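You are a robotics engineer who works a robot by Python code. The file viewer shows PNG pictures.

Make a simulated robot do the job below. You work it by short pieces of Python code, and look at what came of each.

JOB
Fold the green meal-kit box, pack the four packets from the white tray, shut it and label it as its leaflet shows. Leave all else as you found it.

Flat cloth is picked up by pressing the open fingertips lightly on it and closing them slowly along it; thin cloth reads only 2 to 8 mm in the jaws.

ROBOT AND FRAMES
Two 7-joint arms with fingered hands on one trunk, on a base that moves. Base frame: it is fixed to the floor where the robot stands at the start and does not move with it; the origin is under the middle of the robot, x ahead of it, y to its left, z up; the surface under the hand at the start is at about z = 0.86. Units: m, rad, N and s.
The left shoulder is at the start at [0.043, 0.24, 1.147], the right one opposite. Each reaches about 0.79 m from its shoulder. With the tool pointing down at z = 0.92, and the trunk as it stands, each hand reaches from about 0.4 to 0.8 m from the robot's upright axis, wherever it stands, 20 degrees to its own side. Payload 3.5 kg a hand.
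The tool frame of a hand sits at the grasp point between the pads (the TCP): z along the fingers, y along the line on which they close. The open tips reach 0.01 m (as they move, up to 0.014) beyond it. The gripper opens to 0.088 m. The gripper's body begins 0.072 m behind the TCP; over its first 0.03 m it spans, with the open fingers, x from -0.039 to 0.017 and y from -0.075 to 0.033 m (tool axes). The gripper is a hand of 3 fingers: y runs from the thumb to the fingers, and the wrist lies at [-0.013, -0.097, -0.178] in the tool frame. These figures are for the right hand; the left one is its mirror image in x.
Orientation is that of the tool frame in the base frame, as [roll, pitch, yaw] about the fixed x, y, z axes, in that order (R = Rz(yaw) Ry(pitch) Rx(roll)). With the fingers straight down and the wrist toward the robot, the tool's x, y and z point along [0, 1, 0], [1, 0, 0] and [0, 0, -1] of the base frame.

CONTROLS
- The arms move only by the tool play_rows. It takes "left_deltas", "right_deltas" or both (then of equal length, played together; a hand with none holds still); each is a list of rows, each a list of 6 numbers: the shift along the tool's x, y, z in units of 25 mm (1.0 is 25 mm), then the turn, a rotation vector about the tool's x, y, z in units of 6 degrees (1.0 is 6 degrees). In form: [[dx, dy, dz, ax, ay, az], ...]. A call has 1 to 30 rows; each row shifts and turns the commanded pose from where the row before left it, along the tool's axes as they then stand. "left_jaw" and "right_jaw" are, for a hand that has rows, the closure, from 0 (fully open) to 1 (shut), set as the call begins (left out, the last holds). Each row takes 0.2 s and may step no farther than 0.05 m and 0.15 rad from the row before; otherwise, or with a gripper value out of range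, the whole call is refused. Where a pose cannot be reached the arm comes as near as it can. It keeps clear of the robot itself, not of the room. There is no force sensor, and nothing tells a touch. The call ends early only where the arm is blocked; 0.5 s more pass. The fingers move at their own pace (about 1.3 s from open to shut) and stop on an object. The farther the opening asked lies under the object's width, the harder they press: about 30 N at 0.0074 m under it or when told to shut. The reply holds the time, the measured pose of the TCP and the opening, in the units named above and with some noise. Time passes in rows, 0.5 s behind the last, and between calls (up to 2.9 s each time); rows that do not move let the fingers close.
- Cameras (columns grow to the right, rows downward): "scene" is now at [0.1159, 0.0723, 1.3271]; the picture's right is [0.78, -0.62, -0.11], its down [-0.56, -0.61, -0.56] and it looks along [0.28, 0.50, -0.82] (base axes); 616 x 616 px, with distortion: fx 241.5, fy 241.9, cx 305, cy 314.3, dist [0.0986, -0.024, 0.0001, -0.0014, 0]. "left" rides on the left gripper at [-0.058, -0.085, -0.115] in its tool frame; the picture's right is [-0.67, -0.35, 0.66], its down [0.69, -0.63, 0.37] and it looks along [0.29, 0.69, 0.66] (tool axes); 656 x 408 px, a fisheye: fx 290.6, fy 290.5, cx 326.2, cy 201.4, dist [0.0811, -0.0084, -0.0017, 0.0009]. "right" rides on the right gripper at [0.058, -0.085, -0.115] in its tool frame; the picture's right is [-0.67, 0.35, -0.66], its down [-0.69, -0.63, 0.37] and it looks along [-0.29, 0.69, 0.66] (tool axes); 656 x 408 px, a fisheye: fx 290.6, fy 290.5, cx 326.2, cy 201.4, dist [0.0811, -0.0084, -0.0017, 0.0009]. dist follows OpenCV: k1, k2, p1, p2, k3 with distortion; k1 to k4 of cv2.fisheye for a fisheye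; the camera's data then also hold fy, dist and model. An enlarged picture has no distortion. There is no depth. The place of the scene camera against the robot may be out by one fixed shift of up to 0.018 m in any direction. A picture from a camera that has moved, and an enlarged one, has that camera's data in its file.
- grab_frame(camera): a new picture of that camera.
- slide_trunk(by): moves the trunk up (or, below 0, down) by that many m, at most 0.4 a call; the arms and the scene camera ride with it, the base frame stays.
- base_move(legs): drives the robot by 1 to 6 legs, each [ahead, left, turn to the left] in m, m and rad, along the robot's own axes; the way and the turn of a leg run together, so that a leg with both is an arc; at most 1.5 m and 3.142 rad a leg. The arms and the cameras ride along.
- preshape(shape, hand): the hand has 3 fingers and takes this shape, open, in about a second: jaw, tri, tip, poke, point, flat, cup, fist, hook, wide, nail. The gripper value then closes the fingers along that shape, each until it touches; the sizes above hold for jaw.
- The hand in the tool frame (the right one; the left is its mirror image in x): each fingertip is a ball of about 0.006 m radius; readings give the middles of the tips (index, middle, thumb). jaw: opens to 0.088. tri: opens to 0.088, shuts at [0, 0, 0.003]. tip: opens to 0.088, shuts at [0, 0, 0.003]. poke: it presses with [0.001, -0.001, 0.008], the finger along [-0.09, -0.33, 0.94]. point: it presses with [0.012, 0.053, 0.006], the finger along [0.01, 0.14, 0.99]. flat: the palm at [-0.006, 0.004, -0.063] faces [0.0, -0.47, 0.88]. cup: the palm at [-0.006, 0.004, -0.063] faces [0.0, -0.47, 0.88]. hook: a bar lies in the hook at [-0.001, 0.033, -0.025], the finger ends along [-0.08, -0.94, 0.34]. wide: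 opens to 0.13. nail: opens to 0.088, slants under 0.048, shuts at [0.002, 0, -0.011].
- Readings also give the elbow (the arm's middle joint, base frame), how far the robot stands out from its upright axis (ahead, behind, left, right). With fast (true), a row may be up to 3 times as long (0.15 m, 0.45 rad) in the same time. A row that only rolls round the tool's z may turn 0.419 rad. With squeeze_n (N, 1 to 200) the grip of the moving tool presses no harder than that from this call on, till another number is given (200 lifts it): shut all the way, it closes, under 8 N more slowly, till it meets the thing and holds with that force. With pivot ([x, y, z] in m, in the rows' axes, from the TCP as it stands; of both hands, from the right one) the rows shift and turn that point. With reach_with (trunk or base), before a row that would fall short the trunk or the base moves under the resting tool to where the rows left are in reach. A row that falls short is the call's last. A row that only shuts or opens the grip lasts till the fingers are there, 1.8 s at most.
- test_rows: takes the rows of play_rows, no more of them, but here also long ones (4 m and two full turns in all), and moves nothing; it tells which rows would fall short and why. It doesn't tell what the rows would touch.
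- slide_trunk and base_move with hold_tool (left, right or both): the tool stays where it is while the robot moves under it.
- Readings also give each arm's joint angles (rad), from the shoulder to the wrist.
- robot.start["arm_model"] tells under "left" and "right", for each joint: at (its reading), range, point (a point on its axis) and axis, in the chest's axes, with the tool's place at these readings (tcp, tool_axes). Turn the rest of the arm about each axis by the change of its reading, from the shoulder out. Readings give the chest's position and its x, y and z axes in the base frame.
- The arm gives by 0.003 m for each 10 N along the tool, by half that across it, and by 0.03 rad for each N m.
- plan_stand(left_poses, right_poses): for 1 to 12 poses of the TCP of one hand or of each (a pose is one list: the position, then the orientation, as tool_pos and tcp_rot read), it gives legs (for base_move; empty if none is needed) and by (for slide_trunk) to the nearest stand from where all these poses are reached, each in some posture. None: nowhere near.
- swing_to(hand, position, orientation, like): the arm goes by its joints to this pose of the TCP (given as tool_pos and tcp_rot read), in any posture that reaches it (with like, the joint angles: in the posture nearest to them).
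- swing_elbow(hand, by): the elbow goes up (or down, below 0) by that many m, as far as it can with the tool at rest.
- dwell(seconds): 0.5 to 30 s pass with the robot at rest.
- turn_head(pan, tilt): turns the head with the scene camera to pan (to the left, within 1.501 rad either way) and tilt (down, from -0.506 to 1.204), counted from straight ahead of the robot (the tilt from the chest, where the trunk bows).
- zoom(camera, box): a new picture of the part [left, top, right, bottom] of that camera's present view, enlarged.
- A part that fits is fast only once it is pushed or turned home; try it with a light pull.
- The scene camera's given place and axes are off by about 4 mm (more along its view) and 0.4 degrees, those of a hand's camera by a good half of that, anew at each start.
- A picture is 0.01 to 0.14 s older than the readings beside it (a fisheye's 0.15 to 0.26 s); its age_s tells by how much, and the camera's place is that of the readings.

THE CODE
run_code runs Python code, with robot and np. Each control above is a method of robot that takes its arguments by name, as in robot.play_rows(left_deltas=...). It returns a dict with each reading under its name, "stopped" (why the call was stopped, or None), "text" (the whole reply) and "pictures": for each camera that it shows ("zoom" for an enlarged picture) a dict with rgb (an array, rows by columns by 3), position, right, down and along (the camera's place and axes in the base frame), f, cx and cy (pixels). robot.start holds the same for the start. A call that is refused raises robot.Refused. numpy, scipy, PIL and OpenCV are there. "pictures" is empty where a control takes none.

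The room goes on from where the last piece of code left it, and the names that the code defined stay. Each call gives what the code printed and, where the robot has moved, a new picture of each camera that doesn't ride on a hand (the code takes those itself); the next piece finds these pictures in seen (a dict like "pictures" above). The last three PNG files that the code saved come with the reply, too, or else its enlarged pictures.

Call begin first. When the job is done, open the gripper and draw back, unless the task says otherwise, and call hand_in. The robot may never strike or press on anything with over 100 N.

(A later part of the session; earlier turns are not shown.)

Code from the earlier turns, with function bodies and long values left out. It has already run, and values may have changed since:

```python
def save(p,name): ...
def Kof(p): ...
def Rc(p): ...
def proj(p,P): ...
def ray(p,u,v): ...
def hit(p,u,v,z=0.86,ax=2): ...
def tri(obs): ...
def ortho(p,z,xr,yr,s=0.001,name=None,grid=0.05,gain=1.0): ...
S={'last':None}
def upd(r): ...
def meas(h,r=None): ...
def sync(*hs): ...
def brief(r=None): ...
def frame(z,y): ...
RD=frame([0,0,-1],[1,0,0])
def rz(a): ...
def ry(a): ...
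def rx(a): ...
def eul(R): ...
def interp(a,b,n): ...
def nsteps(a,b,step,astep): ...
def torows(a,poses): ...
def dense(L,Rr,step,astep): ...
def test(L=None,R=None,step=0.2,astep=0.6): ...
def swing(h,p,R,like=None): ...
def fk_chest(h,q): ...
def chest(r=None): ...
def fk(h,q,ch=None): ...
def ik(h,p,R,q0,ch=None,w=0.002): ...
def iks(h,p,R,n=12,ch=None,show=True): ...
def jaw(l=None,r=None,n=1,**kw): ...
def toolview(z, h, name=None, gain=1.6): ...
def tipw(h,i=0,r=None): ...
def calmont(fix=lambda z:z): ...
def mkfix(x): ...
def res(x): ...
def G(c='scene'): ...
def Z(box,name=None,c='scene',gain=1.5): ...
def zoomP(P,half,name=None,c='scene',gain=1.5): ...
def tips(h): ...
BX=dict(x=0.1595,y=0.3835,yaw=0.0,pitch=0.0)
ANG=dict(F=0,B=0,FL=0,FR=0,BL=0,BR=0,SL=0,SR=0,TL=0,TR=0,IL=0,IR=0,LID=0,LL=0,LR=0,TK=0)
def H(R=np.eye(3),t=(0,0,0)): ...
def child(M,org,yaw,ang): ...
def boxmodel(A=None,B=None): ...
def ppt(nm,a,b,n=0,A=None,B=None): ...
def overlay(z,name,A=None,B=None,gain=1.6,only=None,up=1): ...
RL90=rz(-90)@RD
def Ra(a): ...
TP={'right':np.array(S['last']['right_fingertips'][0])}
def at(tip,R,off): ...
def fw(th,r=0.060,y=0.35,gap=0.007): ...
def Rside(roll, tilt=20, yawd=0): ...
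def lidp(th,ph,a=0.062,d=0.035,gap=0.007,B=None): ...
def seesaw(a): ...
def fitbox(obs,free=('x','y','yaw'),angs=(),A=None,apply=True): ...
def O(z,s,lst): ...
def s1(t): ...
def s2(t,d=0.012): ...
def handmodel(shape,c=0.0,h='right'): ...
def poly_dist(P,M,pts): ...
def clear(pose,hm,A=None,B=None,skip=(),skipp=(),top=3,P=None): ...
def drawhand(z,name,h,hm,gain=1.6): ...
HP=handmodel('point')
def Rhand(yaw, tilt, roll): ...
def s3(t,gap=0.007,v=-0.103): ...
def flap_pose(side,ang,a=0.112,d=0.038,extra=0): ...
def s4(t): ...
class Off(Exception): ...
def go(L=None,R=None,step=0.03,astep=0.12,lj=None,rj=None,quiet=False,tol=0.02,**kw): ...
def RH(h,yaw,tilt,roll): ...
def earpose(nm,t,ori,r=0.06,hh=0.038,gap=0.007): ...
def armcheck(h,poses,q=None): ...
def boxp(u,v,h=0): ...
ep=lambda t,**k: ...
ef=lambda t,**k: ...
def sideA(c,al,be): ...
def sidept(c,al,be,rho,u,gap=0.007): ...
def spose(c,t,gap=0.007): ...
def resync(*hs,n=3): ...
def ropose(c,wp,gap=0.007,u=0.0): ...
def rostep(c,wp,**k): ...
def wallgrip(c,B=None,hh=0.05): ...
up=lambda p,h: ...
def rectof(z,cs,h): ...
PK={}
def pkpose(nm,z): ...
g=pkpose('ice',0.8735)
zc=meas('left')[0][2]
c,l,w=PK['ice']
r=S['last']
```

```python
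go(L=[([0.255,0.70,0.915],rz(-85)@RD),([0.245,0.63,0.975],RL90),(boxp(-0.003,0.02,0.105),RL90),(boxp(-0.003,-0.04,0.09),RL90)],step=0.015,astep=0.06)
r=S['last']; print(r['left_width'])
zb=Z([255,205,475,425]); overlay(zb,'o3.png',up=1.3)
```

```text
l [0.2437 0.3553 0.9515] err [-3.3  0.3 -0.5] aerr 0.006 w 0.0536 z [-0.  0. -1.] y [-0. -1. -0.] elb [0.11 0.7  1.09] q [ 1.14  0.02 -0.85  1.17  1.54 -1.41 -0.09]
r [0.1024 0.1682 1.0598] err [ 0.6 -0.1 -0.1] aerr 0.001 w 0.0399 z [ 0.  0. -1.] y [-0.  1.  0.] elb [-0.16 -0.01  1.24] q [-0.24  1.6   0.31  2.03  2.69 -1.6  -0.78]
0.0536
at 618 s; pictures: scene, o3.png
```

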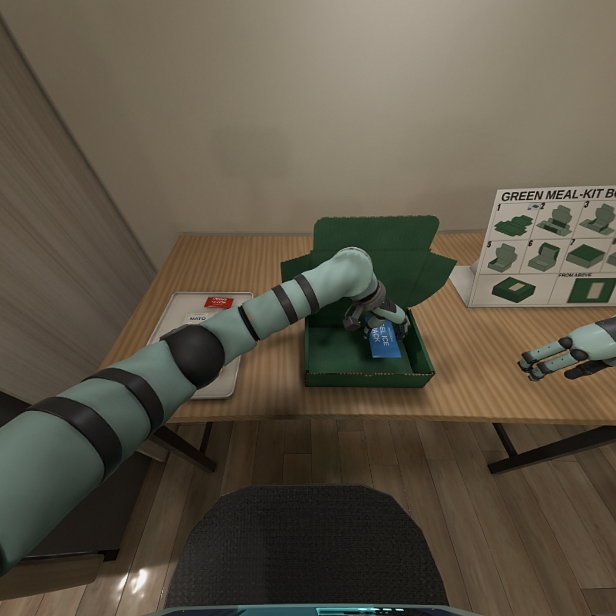

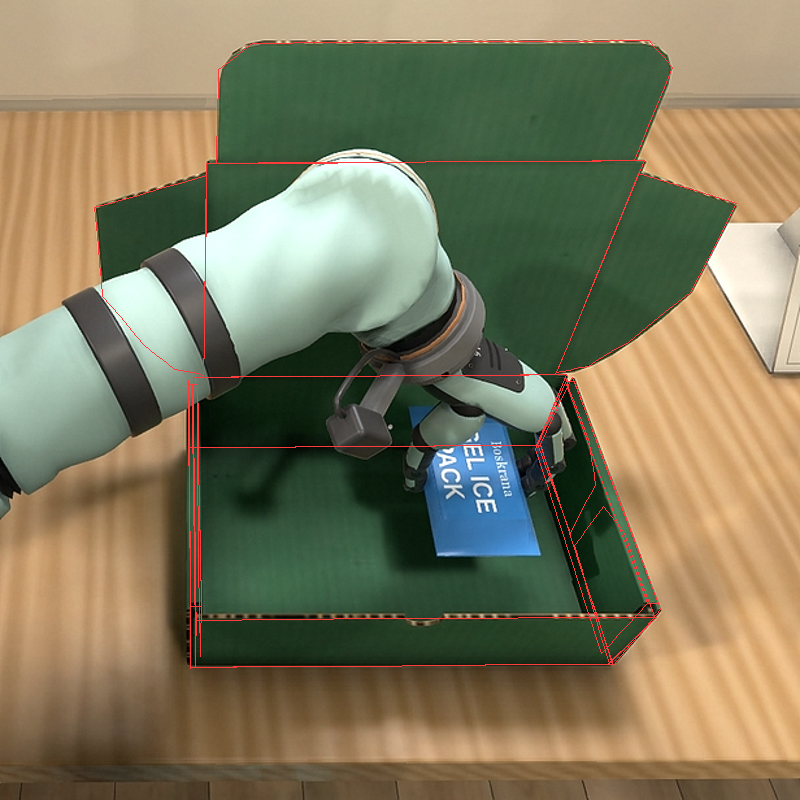

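```python
def place(u,v,z,R=RL90,c=0.25):
    p=boxp(u,v); p[2]=z
    go(L=[(p+[0,0,0.015],R)],step=0.012,quiet=True); go(L=[(p,R)],step=0.004,quiet=True); print('down',np.round(meas('left')[0],4),S['last']['left_width'])
    jaw(l=c,n=2,squeeze_n=200); go(L=[(np.r_[p[:2],0.97],R)],step=0.012,quiet=True)
place(0.008,-0.04,0.8735)
zoomP(boxp(0,0),70,'z1.png')
jaw(l=0.12)
g=pkpose('cheese',0.8735)
go(L=[([0.24,0.60,0.98],RL90),up(g,0.06),up(g,0.012)],step=0.025,quiet=True); resync('left')
go(L=[pkpose('cheese',0.878)],step=0.005,quiet=True)
go(L=[pkpose('cheese',0.8718)],step=0.003,quiet=True); print(np.round(meas('left')[0],4),tips('left'))
zoomP(g[0],35,'z2.png')
```

```text
down [0.255  0.3554 0.8726] 0.0535
[0.2497 0.7558 0.8735] [[0.2432, 0.7105, 0.8704], [0.2568, 0.7101, 0.8705], [0.2511, 0.802, 0.8713]]
at 632 s; pictures: scene, z1.png, z2.png
```

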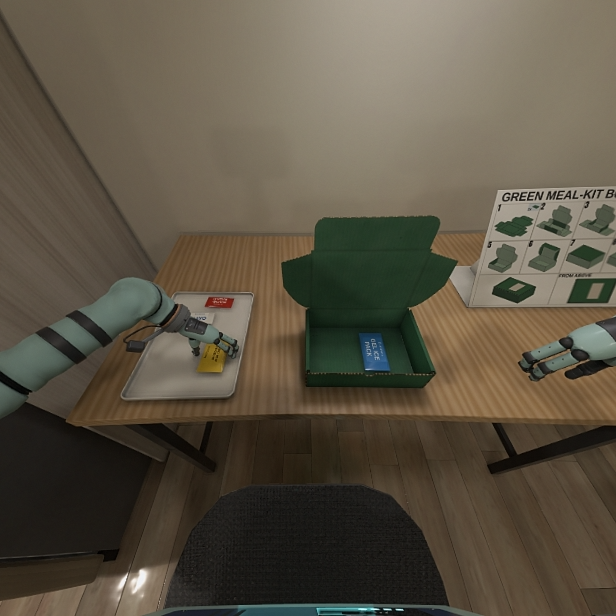

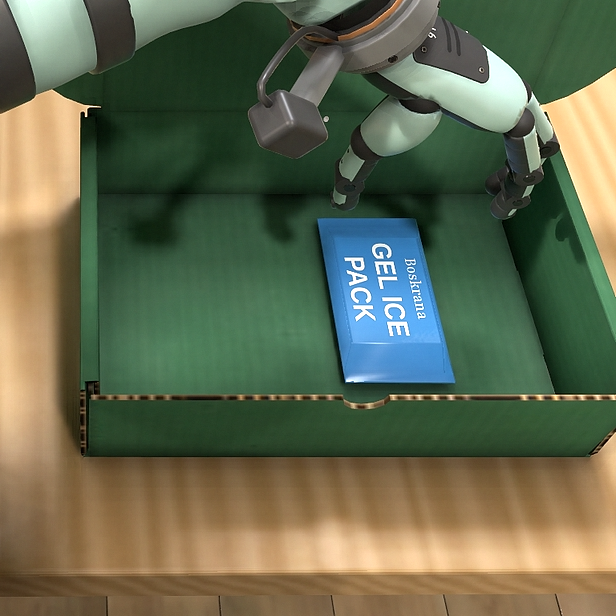

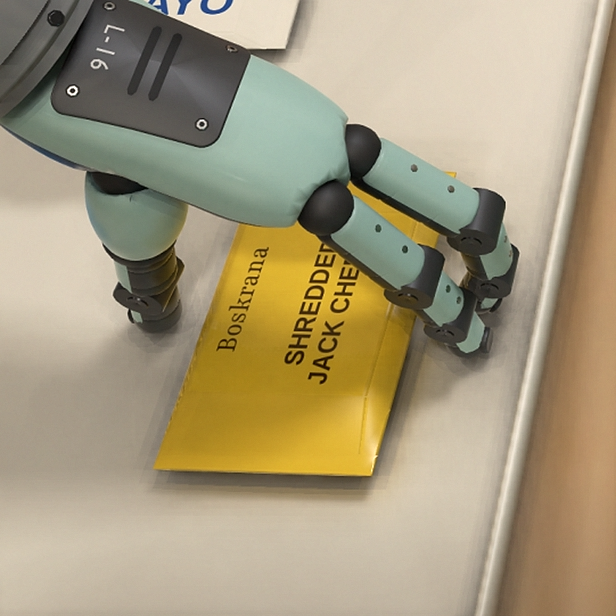

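```python
jaw(l=1.0,n=2,squeeze_n=14); upd(robot.dwell(seconds=1)); r=S['last']; print(r['left_width'],r['left_fingertips'],tips('left'))
go(L=[pkpose('cheese',0.89)],step=0.003,quiet=True); r=S['last']; print(r['left_width'],r['left_fingertips'])
upd(robot.dwell(seconds=1)); r=S['last']; print(r['left_width'],r['left_fingertips'])
zoomP(g[0],35,'z1.png'); save(G('left'),'l.png')
```

```text
0.0569 [[-0.0051, 0.0317, 0.003], [0.0099, 0.0326, 0.0021], [0.0007, -0.0353, 0.0035]] [[0.2437, 0.7251, 0.8711], [0.2587, 0.7237, 0.872], [0.252, 0.7918, 0.8704]]
0.0562 [[-0.0054, 0.0308, 0.0029], [0.0102, 0.0315, 0.0022], [-0.0001, -0.0358, 0.0032]]
0.0562 [[-0.0054, 0.0308, 0.0029], [0.0102, 0.0315, 0.0022], [-0.0001, -0.0358, 0.0032]]
at 637 s; pictures: scene, z1.png, l.png
```

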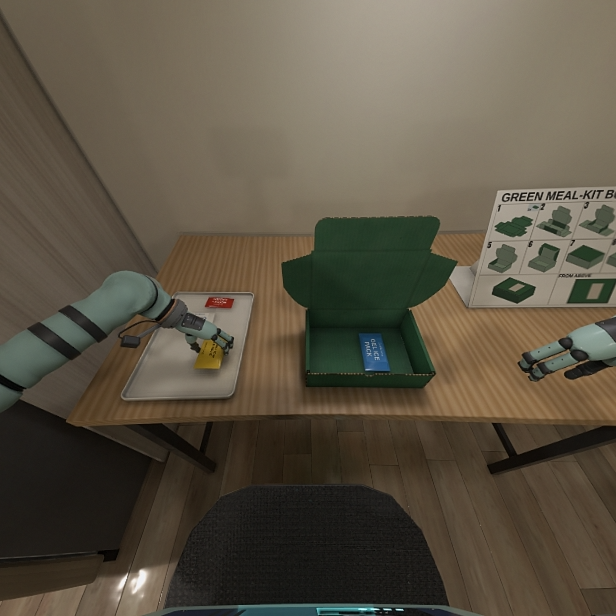

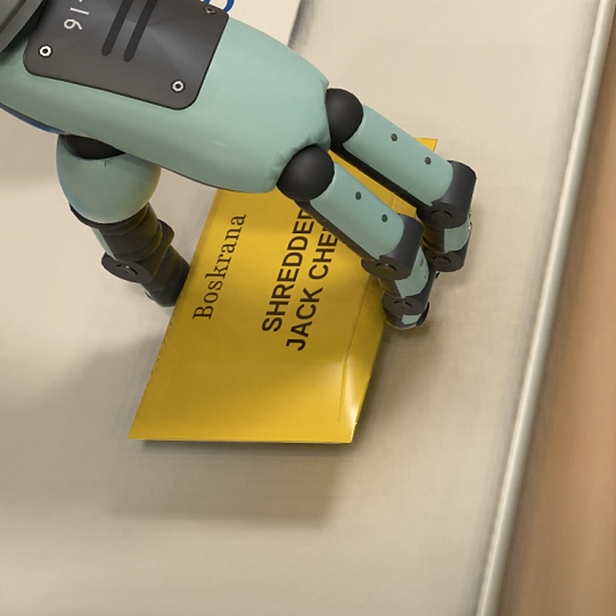

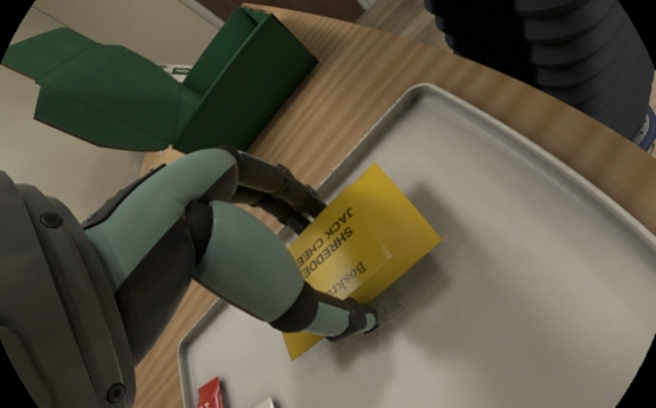

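```python
go(L=[([0.25,0.70,0.915],RL90),([0.245,0.63,0.975],RL90),(boxp(0.003,0.052,0.105),RL90)],step=0.015,astep=0.06,quiet=True); print(S['last']['left_width'])
place(0.008,0.052,0.8735)
zoomP(boxp(0,0),70,'z1.png')
go(L=[([0.24,0.62,0.98],RL90),([0.28,0.78,0.96],rz(-40)@RD)],quiet=True)
upd(robot.preshape(shape='nail',hand='left'))
for c in (0.3,0.4,0.45):
    r=jaw(l=c,n=2); print(c,r['left_width'],r['left_fingertips'])
zt3=Z([175,285,245,335],'z3.png')
test(L=[pkpose('mayo',0.92),pkpose('mayo',0.87),pkpose('horse',0.92),pkpose('horse',0.87)])
```

```text
0.0557
down [0.2571 0.4461 0.8731] 0.0554
0.3 0.0239 [[-0.0008, 0.0181, -0.0021], [0.0073, -0.0029, -0.0436], [-0.0012, -0.0173, -0.0039]]
0.4 0.0519 [[-0.0001, 0.0318, -0.0083], [0.0071, -0.0033, -0.0399], [0.0, -0.0325, -0.0091]]
0.45 0.0413 [[-0.0017, 0.0263, -0.01], [0.0075, -0.0035, -0.041], [-0.0009, -0.0269, -0.0111]]
every row is in reach
left fingertips at the last pose, as now bent (base frame): [[0.459, 0.783, 0.88], [0.427, 0.792, 0.91], [0.401, 0.787, 0.881]]
at 658 s; pictures: scene, z1.png, z3.png
```

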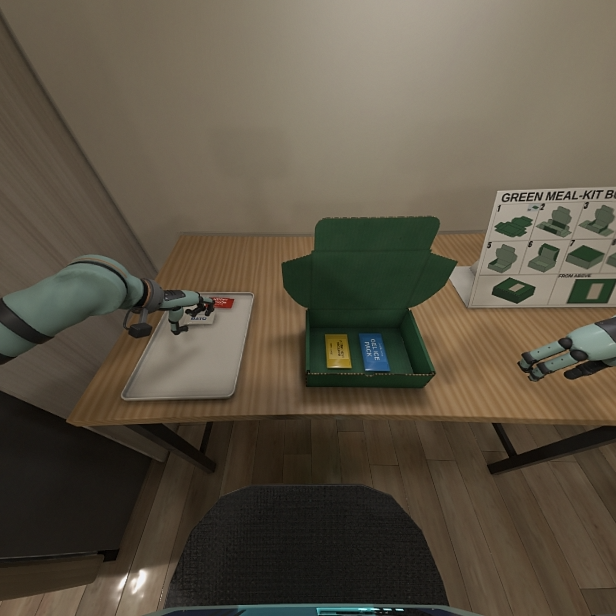

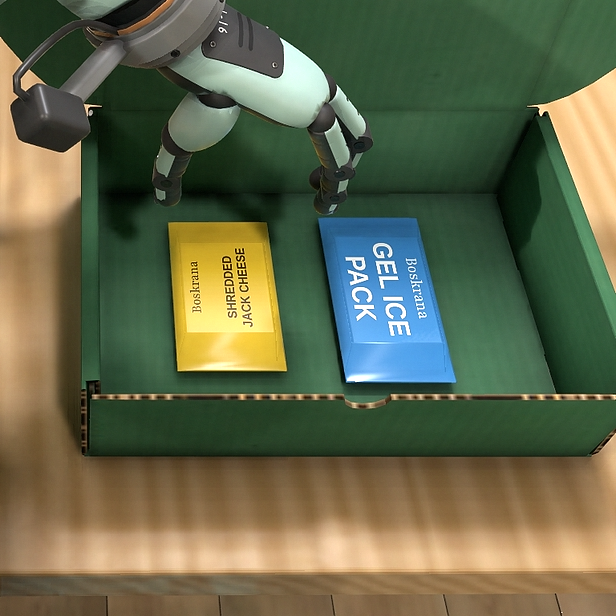

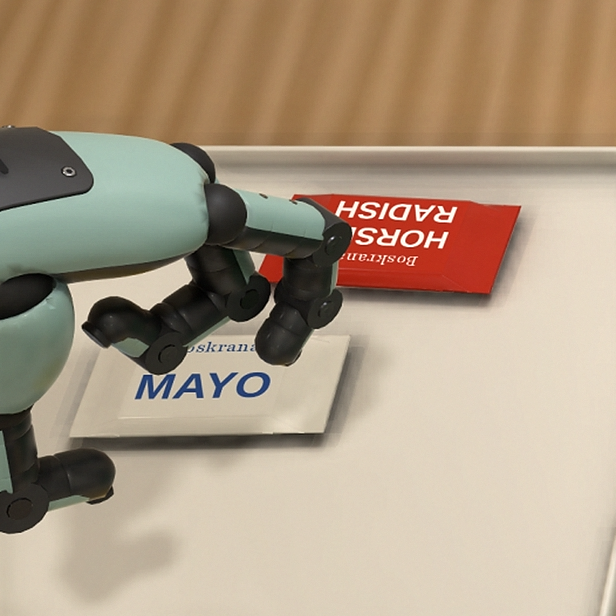

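```python
print([np.round(hit(zt3,u,v,0.868),4) for u,v in [(70,437),(324,432),(351,335),(490,294),(522,206),(294,195)]])
PK['mayo']=(np.array([0.3685,0.8285,0]),)+PK['mayo'][1:]; PK['horse']=(np.array([0.4295,0.7862,0]),)+PK['horse'][1:]
r=jaw(l=0.38,n=3); print(r['left_width'],r['left_fingertips'])
g=pkpose('mayo',0.864)
go(L=[up(g,0.05),up(g,0.015)],step=0.02,quiet=True); resync('left'); go(L=[up(g,0.008)],step=0.004,quiet=True); print(tips('left'))
for z in (0.868,0.866,0.864,0.862,0.860):
    go(L=[pkpose('mayo',z)],step=0.004,quiet=True); print(z,np.round(meas('left')[0],4),tips('left'))
    if meas('left')[0][2]-z>0.002: break
zoomP(g[0],30,'z1.png'); zoomP(g[0],60,'z2.png',c='left')
```

```text
[array([0.3479, 0.8671, 0.868 ]), array([0.3493, 0.7893, 0.868 ]), array([0.3889, 0.7901, 0.868 ]), array([0.4062, 0.749 , 0.868 ]), array([0.446 , 0.7458, 0.868 ]), array([0.4518, 0.824 , 0.868 ])]
0.0543 [[-0.0003, 0.0328, -0.0071], [0.0066, -0.0023, -0.0396], [-0.0006, -0.034, -0.0074]]
[[0.4014, 0.8292, 0.879], [0.366, 0.8355, 0.9114], [0.3346, 0.8273, 0.8791]]
0.868 [0.3676 0.8291 0.8674] [[0.4004, 0.8297, 0.8746], [0.365, 0.8358, 0.907], [0.3336, 0.8277, 0.8747]]
0.866 [0.3666 0.8286 0.8659] [[0.3994, 0.8292, 0.8731], [0.364, 0.8354, 0.9055], [0.3326, 0.8272, 0.8732]]
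0.864 [0.3675 0.828  0.8639] [[0.4003, 0.8286, 0.8711], [0.3649, 0.8348, 0.9035], [0.3335, 0.8266, 0.8712]]
0.862 [0.3684 0.8297 0.8645] [[0.4012, 0.8302, 0.8717], [0.3658, 0.8364, 0.9041], [0.3344, 0.8283, 0.8718]]
at 665 s; pictures: scene, z1.png, z2.png
```

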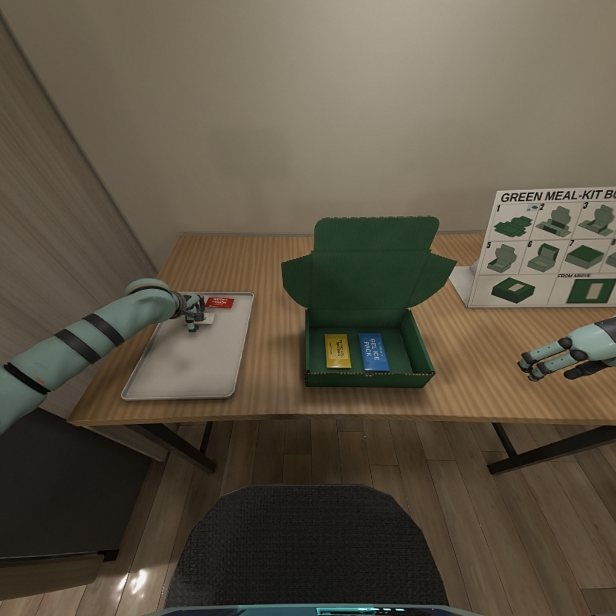

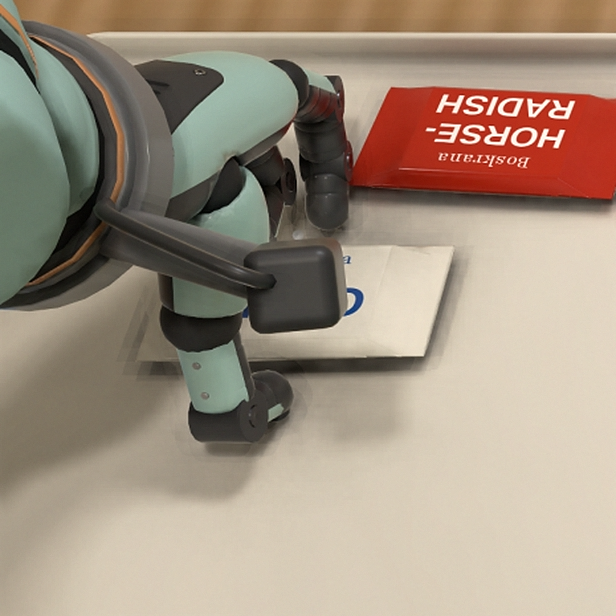

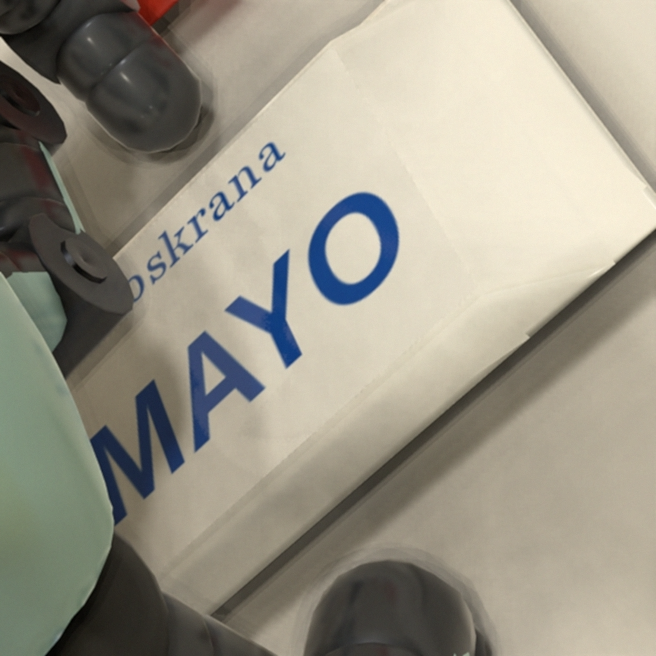

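```python
r=jaw(l=0.45,n=2); print(r['left_width'],r['left_fingertips'],tips('left'))
go(L=[pkpose('mayo',0.8602)],quiet=True); print(np.round(meas('left')[0],4),tips('left'))
jaw(l=1.0,n=2,squeeze_n=6); upd(robot.dwell(seconds=1)); r=S['last']; print(r['left_width'],r['left_fingertips'],tips('left'))
zoomP(g[0],60,'z2.png',c='left')
go(L=[pkpose('mayo',0.88)],step=0.004,quiet=True); upd(robot.dwell(seconds=1)); r=S['last']; print(r['left_width'],r['left_fingertips'])
zoomP(g[0],30,'z1.png'); save(G('left'),'l.png')
```

```text
0.0368 [[-0.001, 0.0245, -0.0117], [0.007, -0.002, -0.0461], [0.0003, -0.0252, -0.0123]] [[0.3921, 0.8287, 0.8728], [0.3653, 0.8362, 0.9071], [0.3424, 0.8287, 0.8732]]
[0.3686 0.8286 0.8618] [[0.3994, 0.8299, 0.8727], [0.3643, 0.8358, 0.9006], [0.3384, 0.8286, 0.8729]]
0.0321 [[-0.0009, 0.0215, -0.0115], [0.0061, -0.0029, -0.0464], [-0.0011, -0.0232, -0.0122]] [[0.3899, 0.8278, 0.8736], [0.3652, 0.8344, 0.9084], [0.3452, 0.8265, 0.8741]]
0.0314 [[-0.0009, 0.0215, -0.0115], [0.0077, -0.0019, -0.049], [-0.0019, -0.0227, -0.0109]]
at 672 s; pictures: scene, z2.png, z1.png, l.png
```

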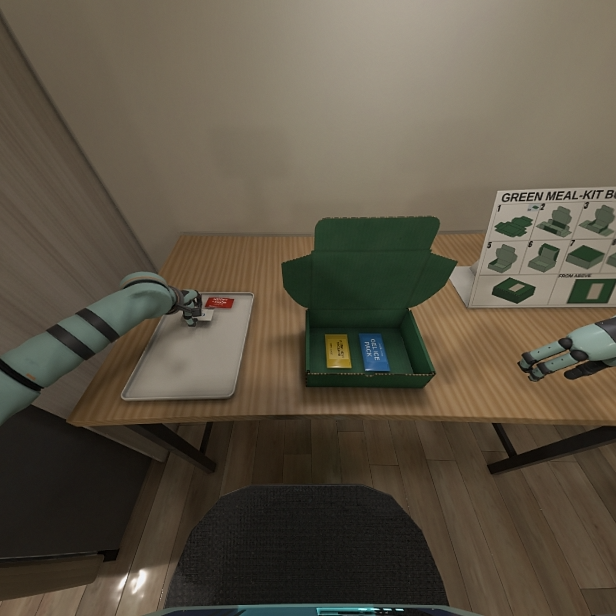

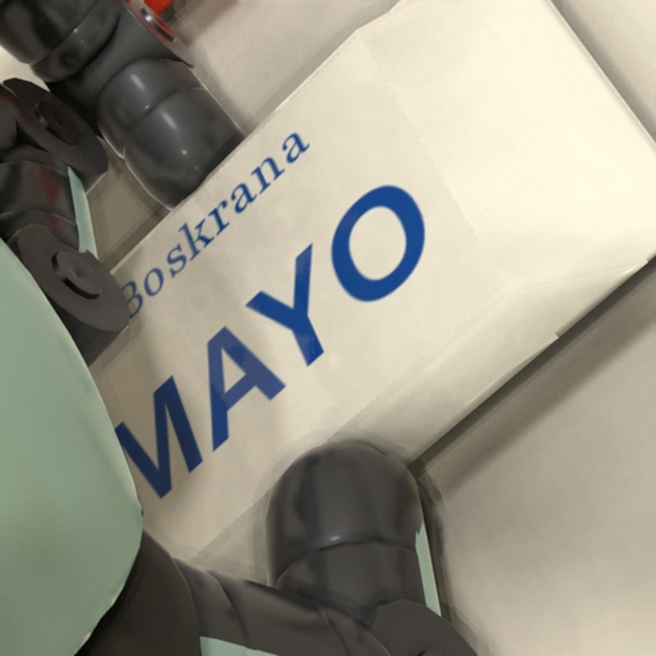

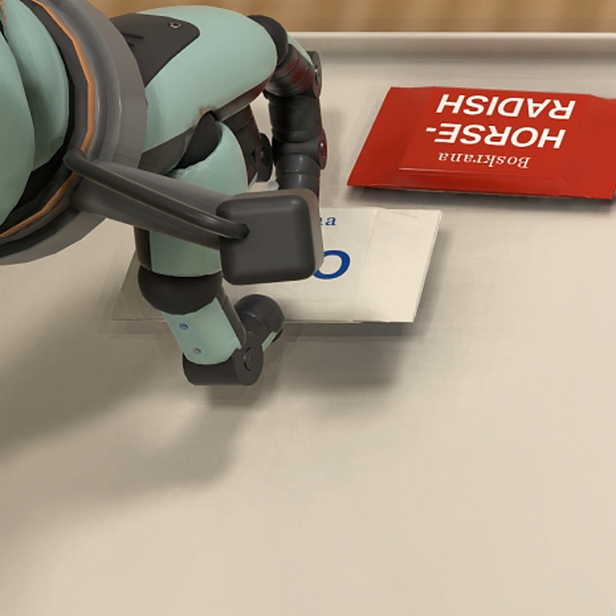

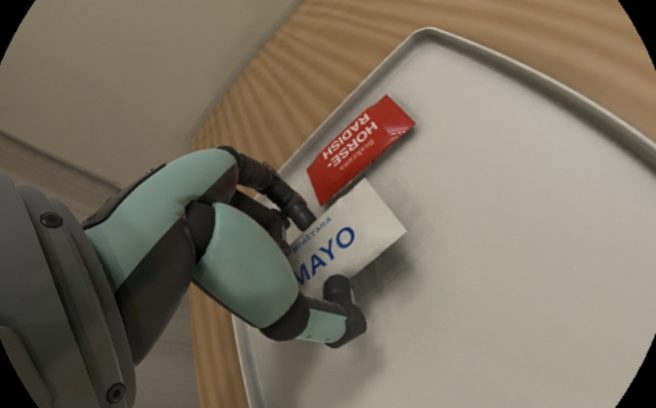

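```python
go(L=[([0.34,0.81,0.90],rz(-10)@RD),([0.26,0.70,0.915],rz(-80)@RD),([0.245,0.63,0.97],RL90),(boxp(0.003,0.02,0.10),RL90),(boxp(0.008,-0.04,0.07),RL90)],step=0.015,astep=0.06,quiet=True); print(S['last']['left_width'])
place(0.008,-0.04,0.8775,c=0.38)
zoomP(boxp(0,0),70,'z1.png')
g=pkpose('horse',0.864)
go(L=[([0.24,0.62,0.98],RL90),([0.28,0.78,0.96],rz(-40)@RD),up(g,0.05),up(g,0.015)],step=0.025,quiet=True); resync('left')
print(S['last']['left_width'],tips('left'))
zoomP(g[0],30,'z2.png'); zoomP(g[0],60,'z3.png',c='left')
```

```text
0.0305
down [0.2552 0.3563 0.8809] 0.0304
0.0545 [[0.4611, 0.7845, 0.8889], [0.4255, 0.7941, 0.9221], [0.3944, 0.7887, 0.8891]]
at 697 s; pictures: scene, z1.png, z2.png, z3.png
```

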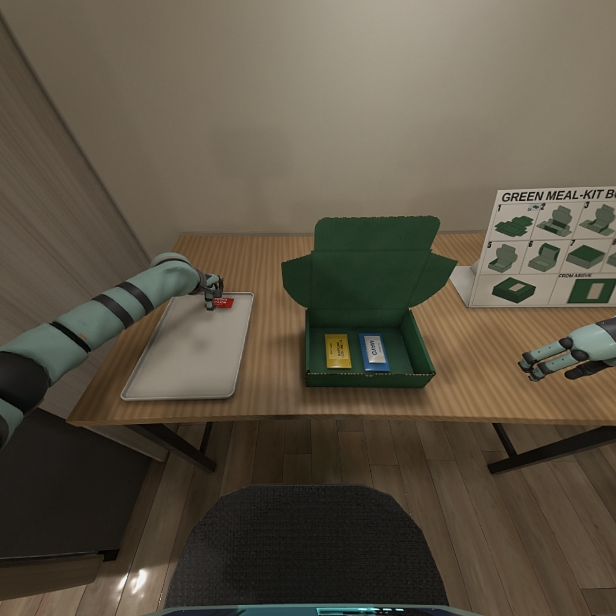

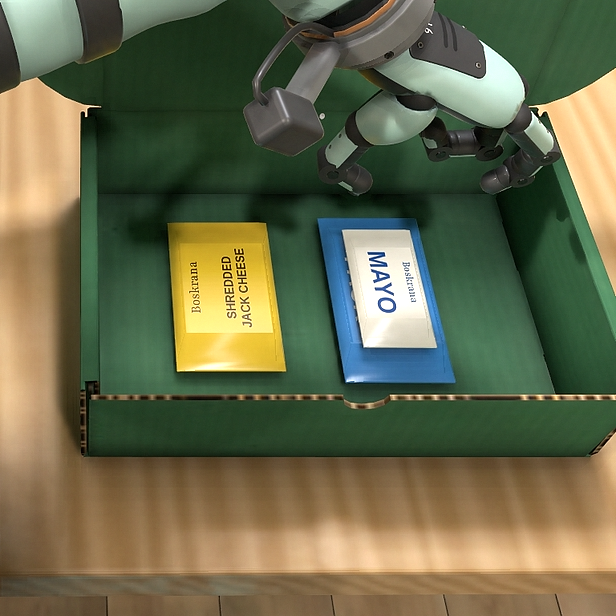

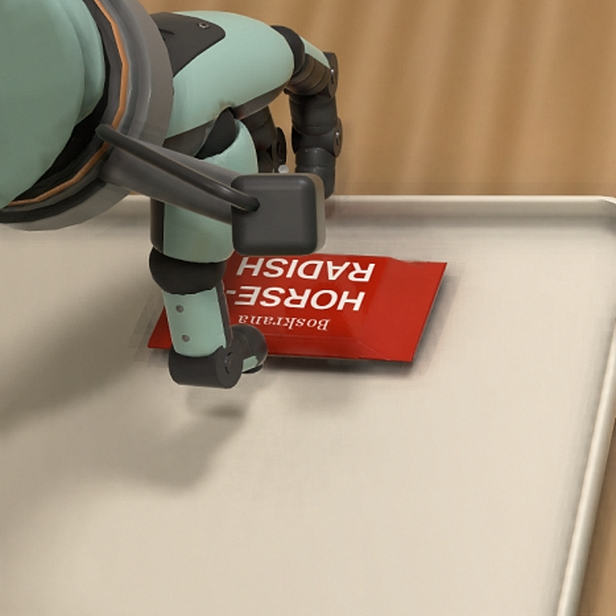

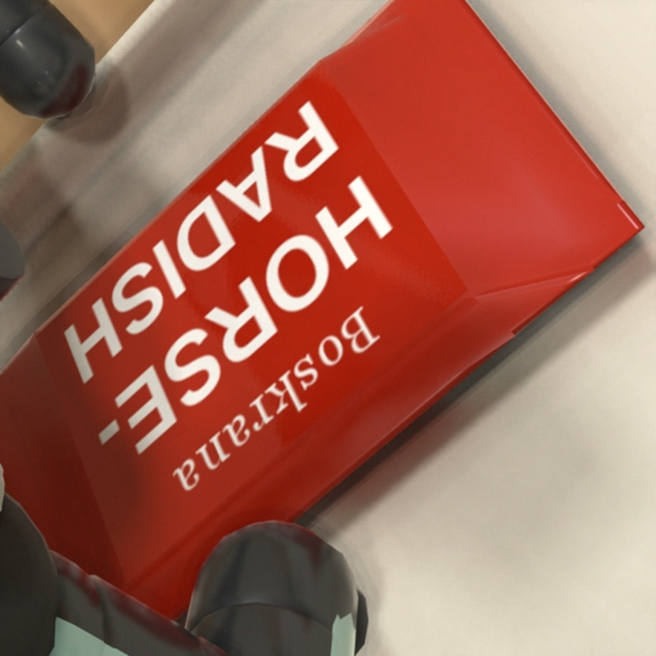

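```python
PK['horse']=(np.array([0.4262,0.7862,0]),)+PK['horse'][1:]
for z in (0.872,0.868,0.866,0.864,0.862):
    go(L=[pkpose('horse',z)],step=0.004,quiet=True); print(z,np.round(meas('left')[0],4),tips('left'))
    if meas('left')[0][2]-z>0.002: break
zoomP(g[0],60,'z3.png',c='left'); zoomP(g[0],30,'z2.png')
```

```text
0.872 [0.4272 0.788  0.8716] [[0.4601, 0.7857, 0.879], [0.4245, 0.795, 0.9123], [0.3934, 0.79, 0.8792]]
0.868 [0.424  0.7862 0.8665] [[0.4569, 0.7839, 0.8739], [0.4213, 0.7932, 0.9072], [0.3902, 0.7882, 0.8741]]
0.866 [0.4249 0.7871 0.8655] [[0.4578, 0.7848, 0.8729], [0.4222, 0.7941, 0.9062], [0.3911, 0.7891, 0.8731]]
0.864 [0.4244 0.7867 0.8645] [[0.4555, 0.7843, 0.871], [0.4218, 0.7937, 0.9052], [0.3906, 0.7887, 0.8722]]
0.862 [0.4249 0.7868 0.864 ] [[0.458, 0.784, 0.8715], [0.4222, 0.7938, 0.9047], [0.3911, 0.7888, 0.8716]]
at 700 s; pictures: scene, z3.png, z2.png
```

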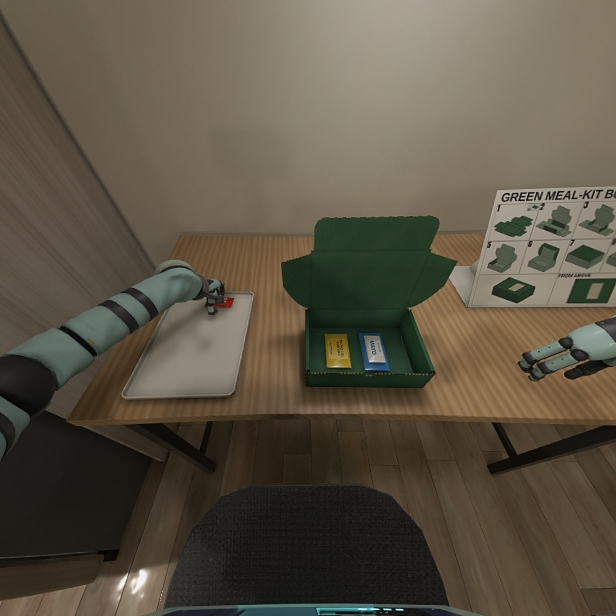

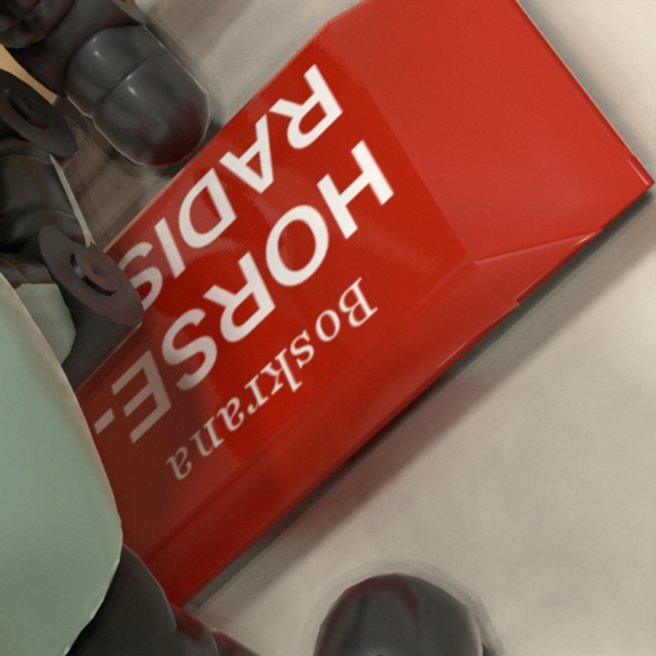

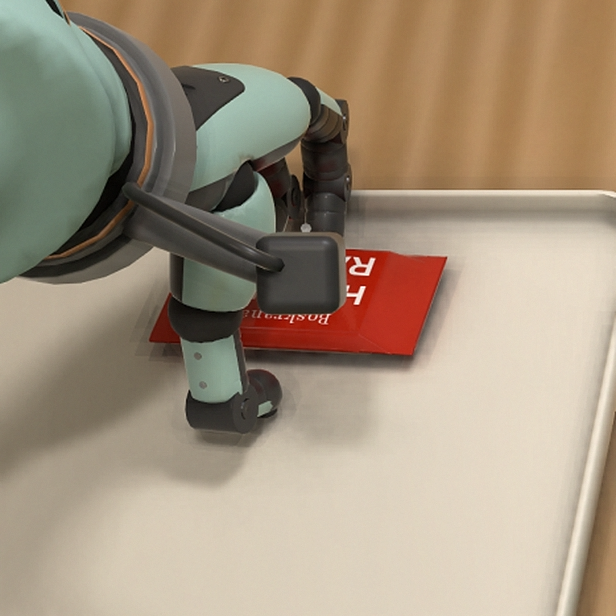

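```python
r=jaw(l=0.45,n=2)
go(L=[pkpose('horse',0.8602)],quiet=True); print(np.round(meas('left')[0],4),tips('left'))
jaw(l=1.0,n=2,squeeze_n=6); upd(robot.dwell(seconds=1)); r=S['last']; print(r['left_width'],r['left_fingertips'],tips('left'))
go(L=[pkpose('horse',0.88)],step=0.004,quiet=True); upd(robot.dwell(seconds=1)); r=S['last']; print(r['left_width'],r['left_fingertips'])
zoomP(g[0],30,'z1.png'); save(G('left'),'l.png')
```

```text
[0.4257 0.7878 0.8611] [[0.4545, 0.7862, 0.8723], [0.423, 0.7939, 0.9006], [0.3945, 0.7901, 0.8725]]
0.0347 [[-0.0013, 0.0229, -0.0113], [0.007, -0.0034, -0.0457], [-0.0017, -0.0243, -0.012]] [[0.4493, 0.7852, 0.8707], [0.4237, 0.7953, 0.9052], [0.4022, 0.7882, 0.8716]]
0.0324 [[-0.0018, 0.021, -0.0111], [0.0066, -0.0029, -0.0491], [-0.001, -0.0234, -0.0114]]
at 706 s; pictures: scene, z1.png, l.png
```

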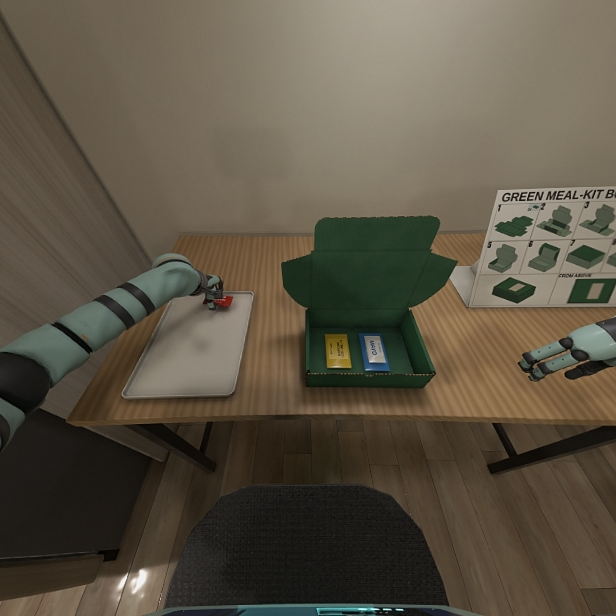

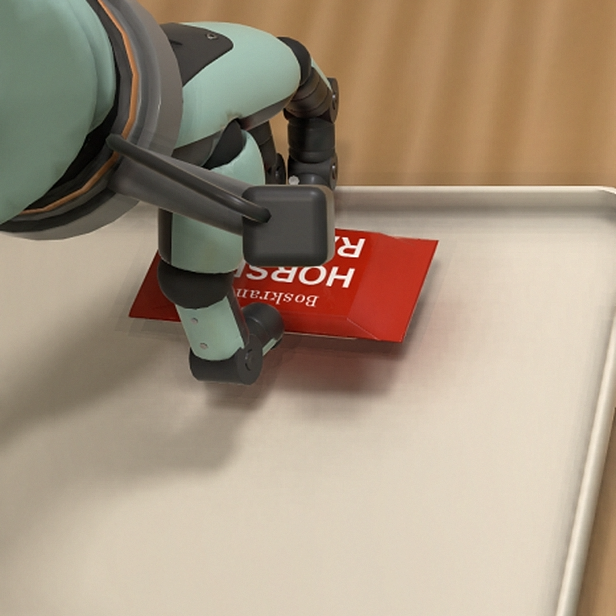

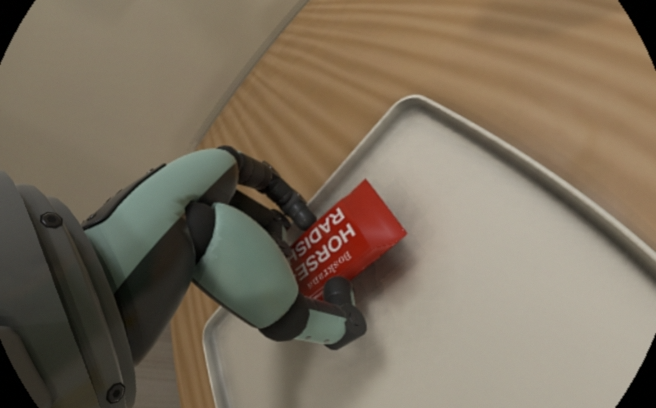

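```python
go(L=[([0.36,0.78,0.90],rz(-15)@RD),([0.26,0.70,0.915],rz(-80)@RD),([0.245,0.63,0.97],RL90),(boxp(0.008,0.052,0.10),RL90)],step=0.015,astep=0.06,quiet=True); print(S['last']['left_width'])
place(0.008,0.052,0.8785,c=0.38)
go(L=[([0.20,0.60,1.0],RL90),([0.16,0.80,1.04],RL90)],quiet=True)
upd(robot.preshape(shape='point',hand='left'))
r=upd(robot.base_move(legs=[[0.03,-0.135,0.007]])); resync('left','right'); brief(); print(r['robot x, y, heading'])
upd(robot.preshape(shape='point',hand='right'))
zb=Z([185,215,425,455]); overlay(zb,'o3.png',up=1.5)
```

```text
0.0319
down [0.2577 0.4471 0.8791] 0.0319
l [0.1888 0.6749 1.0402] err [-0.1 -0.1  0.3] aerr 0.000 w 0.0808 z [-0.  0. -1.] y [ 0.01 -1.   -0.  ] elb [-0.04  0.93  1.23] q [ 0.62  1.51 -0.56  2.06  2.47 -1.37 -0.61]
r [0.1346 0.042  1.0609] err [-0.3  0.3  0.4] aerr 0.000 w 0.0399 z [-0.  0. -1.] y [-0.01  1.    0.  ] elb [-0.13 -0.14  1.24] q [-0.23  1.6   0.3   2.03  2.69 -1.6  -0.78]
[-0.1668, 0.4032, 0.006]
at 732 s; pictures: scene, o3.png
```

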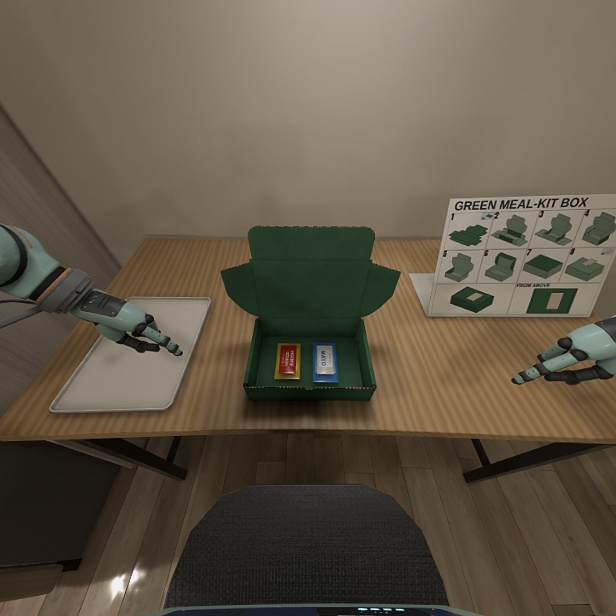

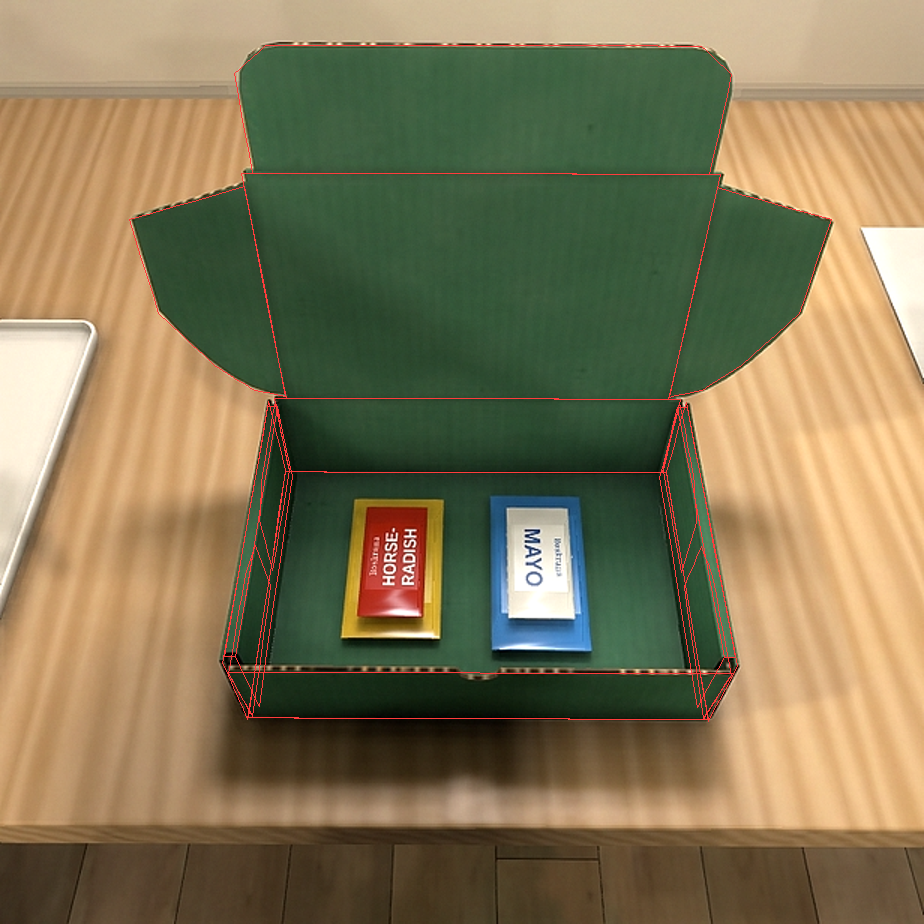

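```python
ANG.update(F=87.5)
upd(robot.preshape(shape='jaw',hand='left')); upd(robot.preshape(shape='jaw',hand='right')); jaw(l=0.5,r=0.5,n=2)
def flap2(side,ang,lag,a=0.112,d=0.042,off=0.002):
    nm='LR' if side=='R' else 'LL'; s=-1 if side=='R' else 1
    M=boxmodel({nm:ang})[nm][0]; p=(M@np.array([d,-s*a,0,1]))[:3]
    R=rz(s*lag)@frame([0,0,-1],M[:3,2]); return p+R[:,1]*off,R
seq=[(0,42),(20,28),(45,22),(70,22),(100,22)]
for ang,lag in seq:
    for sd,h in(('R','right'),('L','left')):
        print(sd,ang,clear(flap2(sd,ang,lag),handmodel('jaw',0.5 if ang==0 else 0.95,h),A={'L'+sd:ang},skip=() if ang==0 else('Itip','Mtip','Ttip')))
for sd,h in(('R','right'),('L','left')): armcheck(h,[up(flap2(sd,0,42),0.07)]+[flap2(sd,*q) for q in seq])
AP={sd:[(flap2(sd,0,42)[0]+[-0.08,sg*0.08,0.09],rz(-sg*95)@RD),(flap2(sd,0,42)[0]+[0,sg*0.01,0.07],flap2(sd,0,42)[1]),flap2(sd,0,42)] for sd,sg in(('L',1),('R',-1))}
r=test(L=AP['L']+[flap2('L',*q) for q in seq[1:]],R=AP['R']+[flap2('R',*q) for q in seq[1:]])
```

```text
R 0 [(0.0081, 'LR', 'Mtip'), (0.014, 'LID', 'M'), (0.014, 'TK', 'palm')]
L 0 [(0.0081, 'LL', 'Mtip'), (0.014, 'LID', 'M'), (0.014, 'TK', 'palm')]
R 20 [(0.0005, 'LR', 'thumb'), (0.0173, 'TK', 'palm'), (0.0193, 'LID', 'M')]
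L 20 [(0.0005, 'LL', 'thumb'), (0.0173, 'TK', 'palm'), (0.0193, 'LID', 'M')]
R 45 [(0.0012, 'LR', 'thumb'), (0.0183, 'TK', 'palm'), (0.0215, 'LID', 'M')]
L 45 [(0.0012, 'LL', 'thumb'), (0.0183, 'TK', 'palm'), (0.0215, 'LID', 'M')]
R 70 [(0.0013, 'LR', 'thumb'), (0.0166, 'TK', 'palm'), (0.0205, 'LID', 'M')]
L 70 [(0.0013, 'LL', 'thumb'), (0.0166, 'TK', 'palm'), (0.0205, 'LID', 'M')]
R 100 [(0.0015, 'LR', 'thumb'), (0.0091, 'LID', 'M'), (0.0098, 'TK', 'M')]
L 100 [(0.0015, 'LL', 'thumb'), (0.0091, 'LID', 'M'), (0.0098, 'TK', 'M')]
[0.346 0.232 1.119] e 0.0230 q [ 1.34  0.72 -0.75  1.13  2.81 -2.45 -0.65] elb [0.16 0.05 1.21] wr [0.407 0.177 1.295]
[0.346 0.232 1.049] e 0.0000 q [ 1.28  0.64 -0.77  0.98  2.8  -2.51 -0.75] elb [0.16 0.07 1.18] wr [0.426 0.176 1.227]
[0.332 0.235 1.05 ] e 0.0000 q [ 1.2   0.69 -0.72  1.15  2.73 -2.38 -0.67] elb [0.15 0.05 1.17] wr [0.406 0.171 1.227]
[0.317 0.245 1.05 ] e 0.0000 q [ 1.07  0.76 -0.61  1.4   2.49 -2.09 -0.47] elb [0.13 0.02 1.15] wr [0.367 0.16  1.228]
[0.308 0.26  1.051] e 0.0000 q [ 0.95  0.81 -0.53  1.66  2.16 -1.79 -0.13] elb [ 0.11 -0.01  1.13] wr [0.317 0.163 1.229]
[0.307 0.281 1.051] e 0.0000 q [ 0.89  0.8  -0.53  1.89  1.74 -1.65  0.46] elb [ 0.1  -0.01  1.11] wr [0.267 0.192 1.229]
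[0.346 0.558 1.119] e 0.0212 q [ 1.36  0.67 -0.73  1.08  2.81 -2.48 -0.64] elb [0.16 0.74 1.21] wr [0.408 0.613 1.296]
[0.346 0.558 1.049] e 0.0000 q [ 1.29  0.59 -0.75  0.95  2.79 -2.53 -0.74] elb [0.16 0.72 1.18] wr [0.426 0.614 1.227]
[0.332 0.555 1.05 ] e 0.0000 q [ 1.21  0.64 -0.7   1.12  2.71 -2.4  -0.66] elb [0.15 0.74 1.17] wr [0.406 0.619 1.227]
[0.317 0.545 1.05 ] e 0.0000 q [ 1.08  0.71 -0.59  1.38  2.47 -2.11 -0.45] elb [0.13 0.77 1.14] wr [0.367 0.63  1.228]
[0.308 0.53  1.051] e 0.0000 q [ 0.95  0.75 -0.51  1.64  2.14 -1.82 -0.11] elb [0.11 0.79 1.12] wr [0.317 0.627 1.229]
[0.307 0.509 1.051] e 0.0000 q [ 0.89  0.74 -0.51  1.87  1.72 -1.69  0.47] elb [0.1  0.79 1.11] wr [0.267 0.597 1.229]
left hand would fall short: row 3, 4 (row 3: joint 5 at its end (1 is at the shoulder); short by 0.036 m and 0.244 rad; another posture of the arm reaches the last pose; with reach_with the robot looks for a place from which the rows are in reach)
right hand would fall short: row 3, 4 (row 3: joint 5 at its end (1 is at the shoulder); short by 0.043 m and 0.297 rad; another posture of the arm reaches the last pose; with reach_with the robot looks for a place from which the rows are in reach)
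left fingertips at the last pose, as now bent (base frame): [[0.317, 0.481, 1.047], [0.329, 0.488, 1.048], [0.291, 0.532, 1.048]]
right fingertips at the last pose, as now bent (base frame): [[0.317, 0.307, 1.048], [0.329, 0.3, 1.049], [0.292, 0.257, 1.049]]
at 736 s; pictures: scene
```

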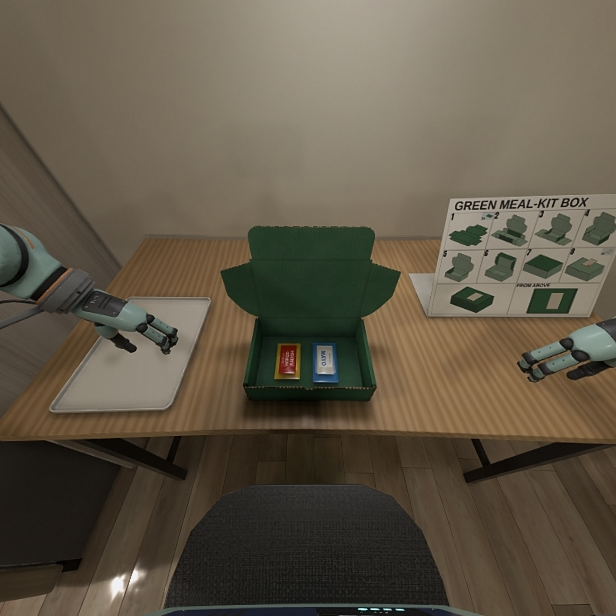

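```python
print(BX,ANG)
print(TP,HP.shape if hasattr(HP,'shape') else type(HP))
z=Z([185,215,425,455],'a.png')
```

```text
{'x': 0.25, 'y': 0.395, 'yaw': 0, 'pitch': 0.0} {'F': 87.5, 'B': np.float64(86.75856022127033), 'FL': 90, 'FR': 90, 'BL': 90, 'BR': 90, 'SL': 90, 'SR': 90, 'TL': 90, 'TR': 90, 'IL': 90, 'IR': 90, 'LID': np.float64(0.0641747575394224), 'LL': 0, 'LR': np.float64(-0.7469145788475469), 'TK': 0}
{'right': array([0.0119, 0.0531, 0.0003]), 'left': array([-0.0105,  0.0514,  0.0005])} <class 'tuple'>
at 736 s; pictures: a.png
```

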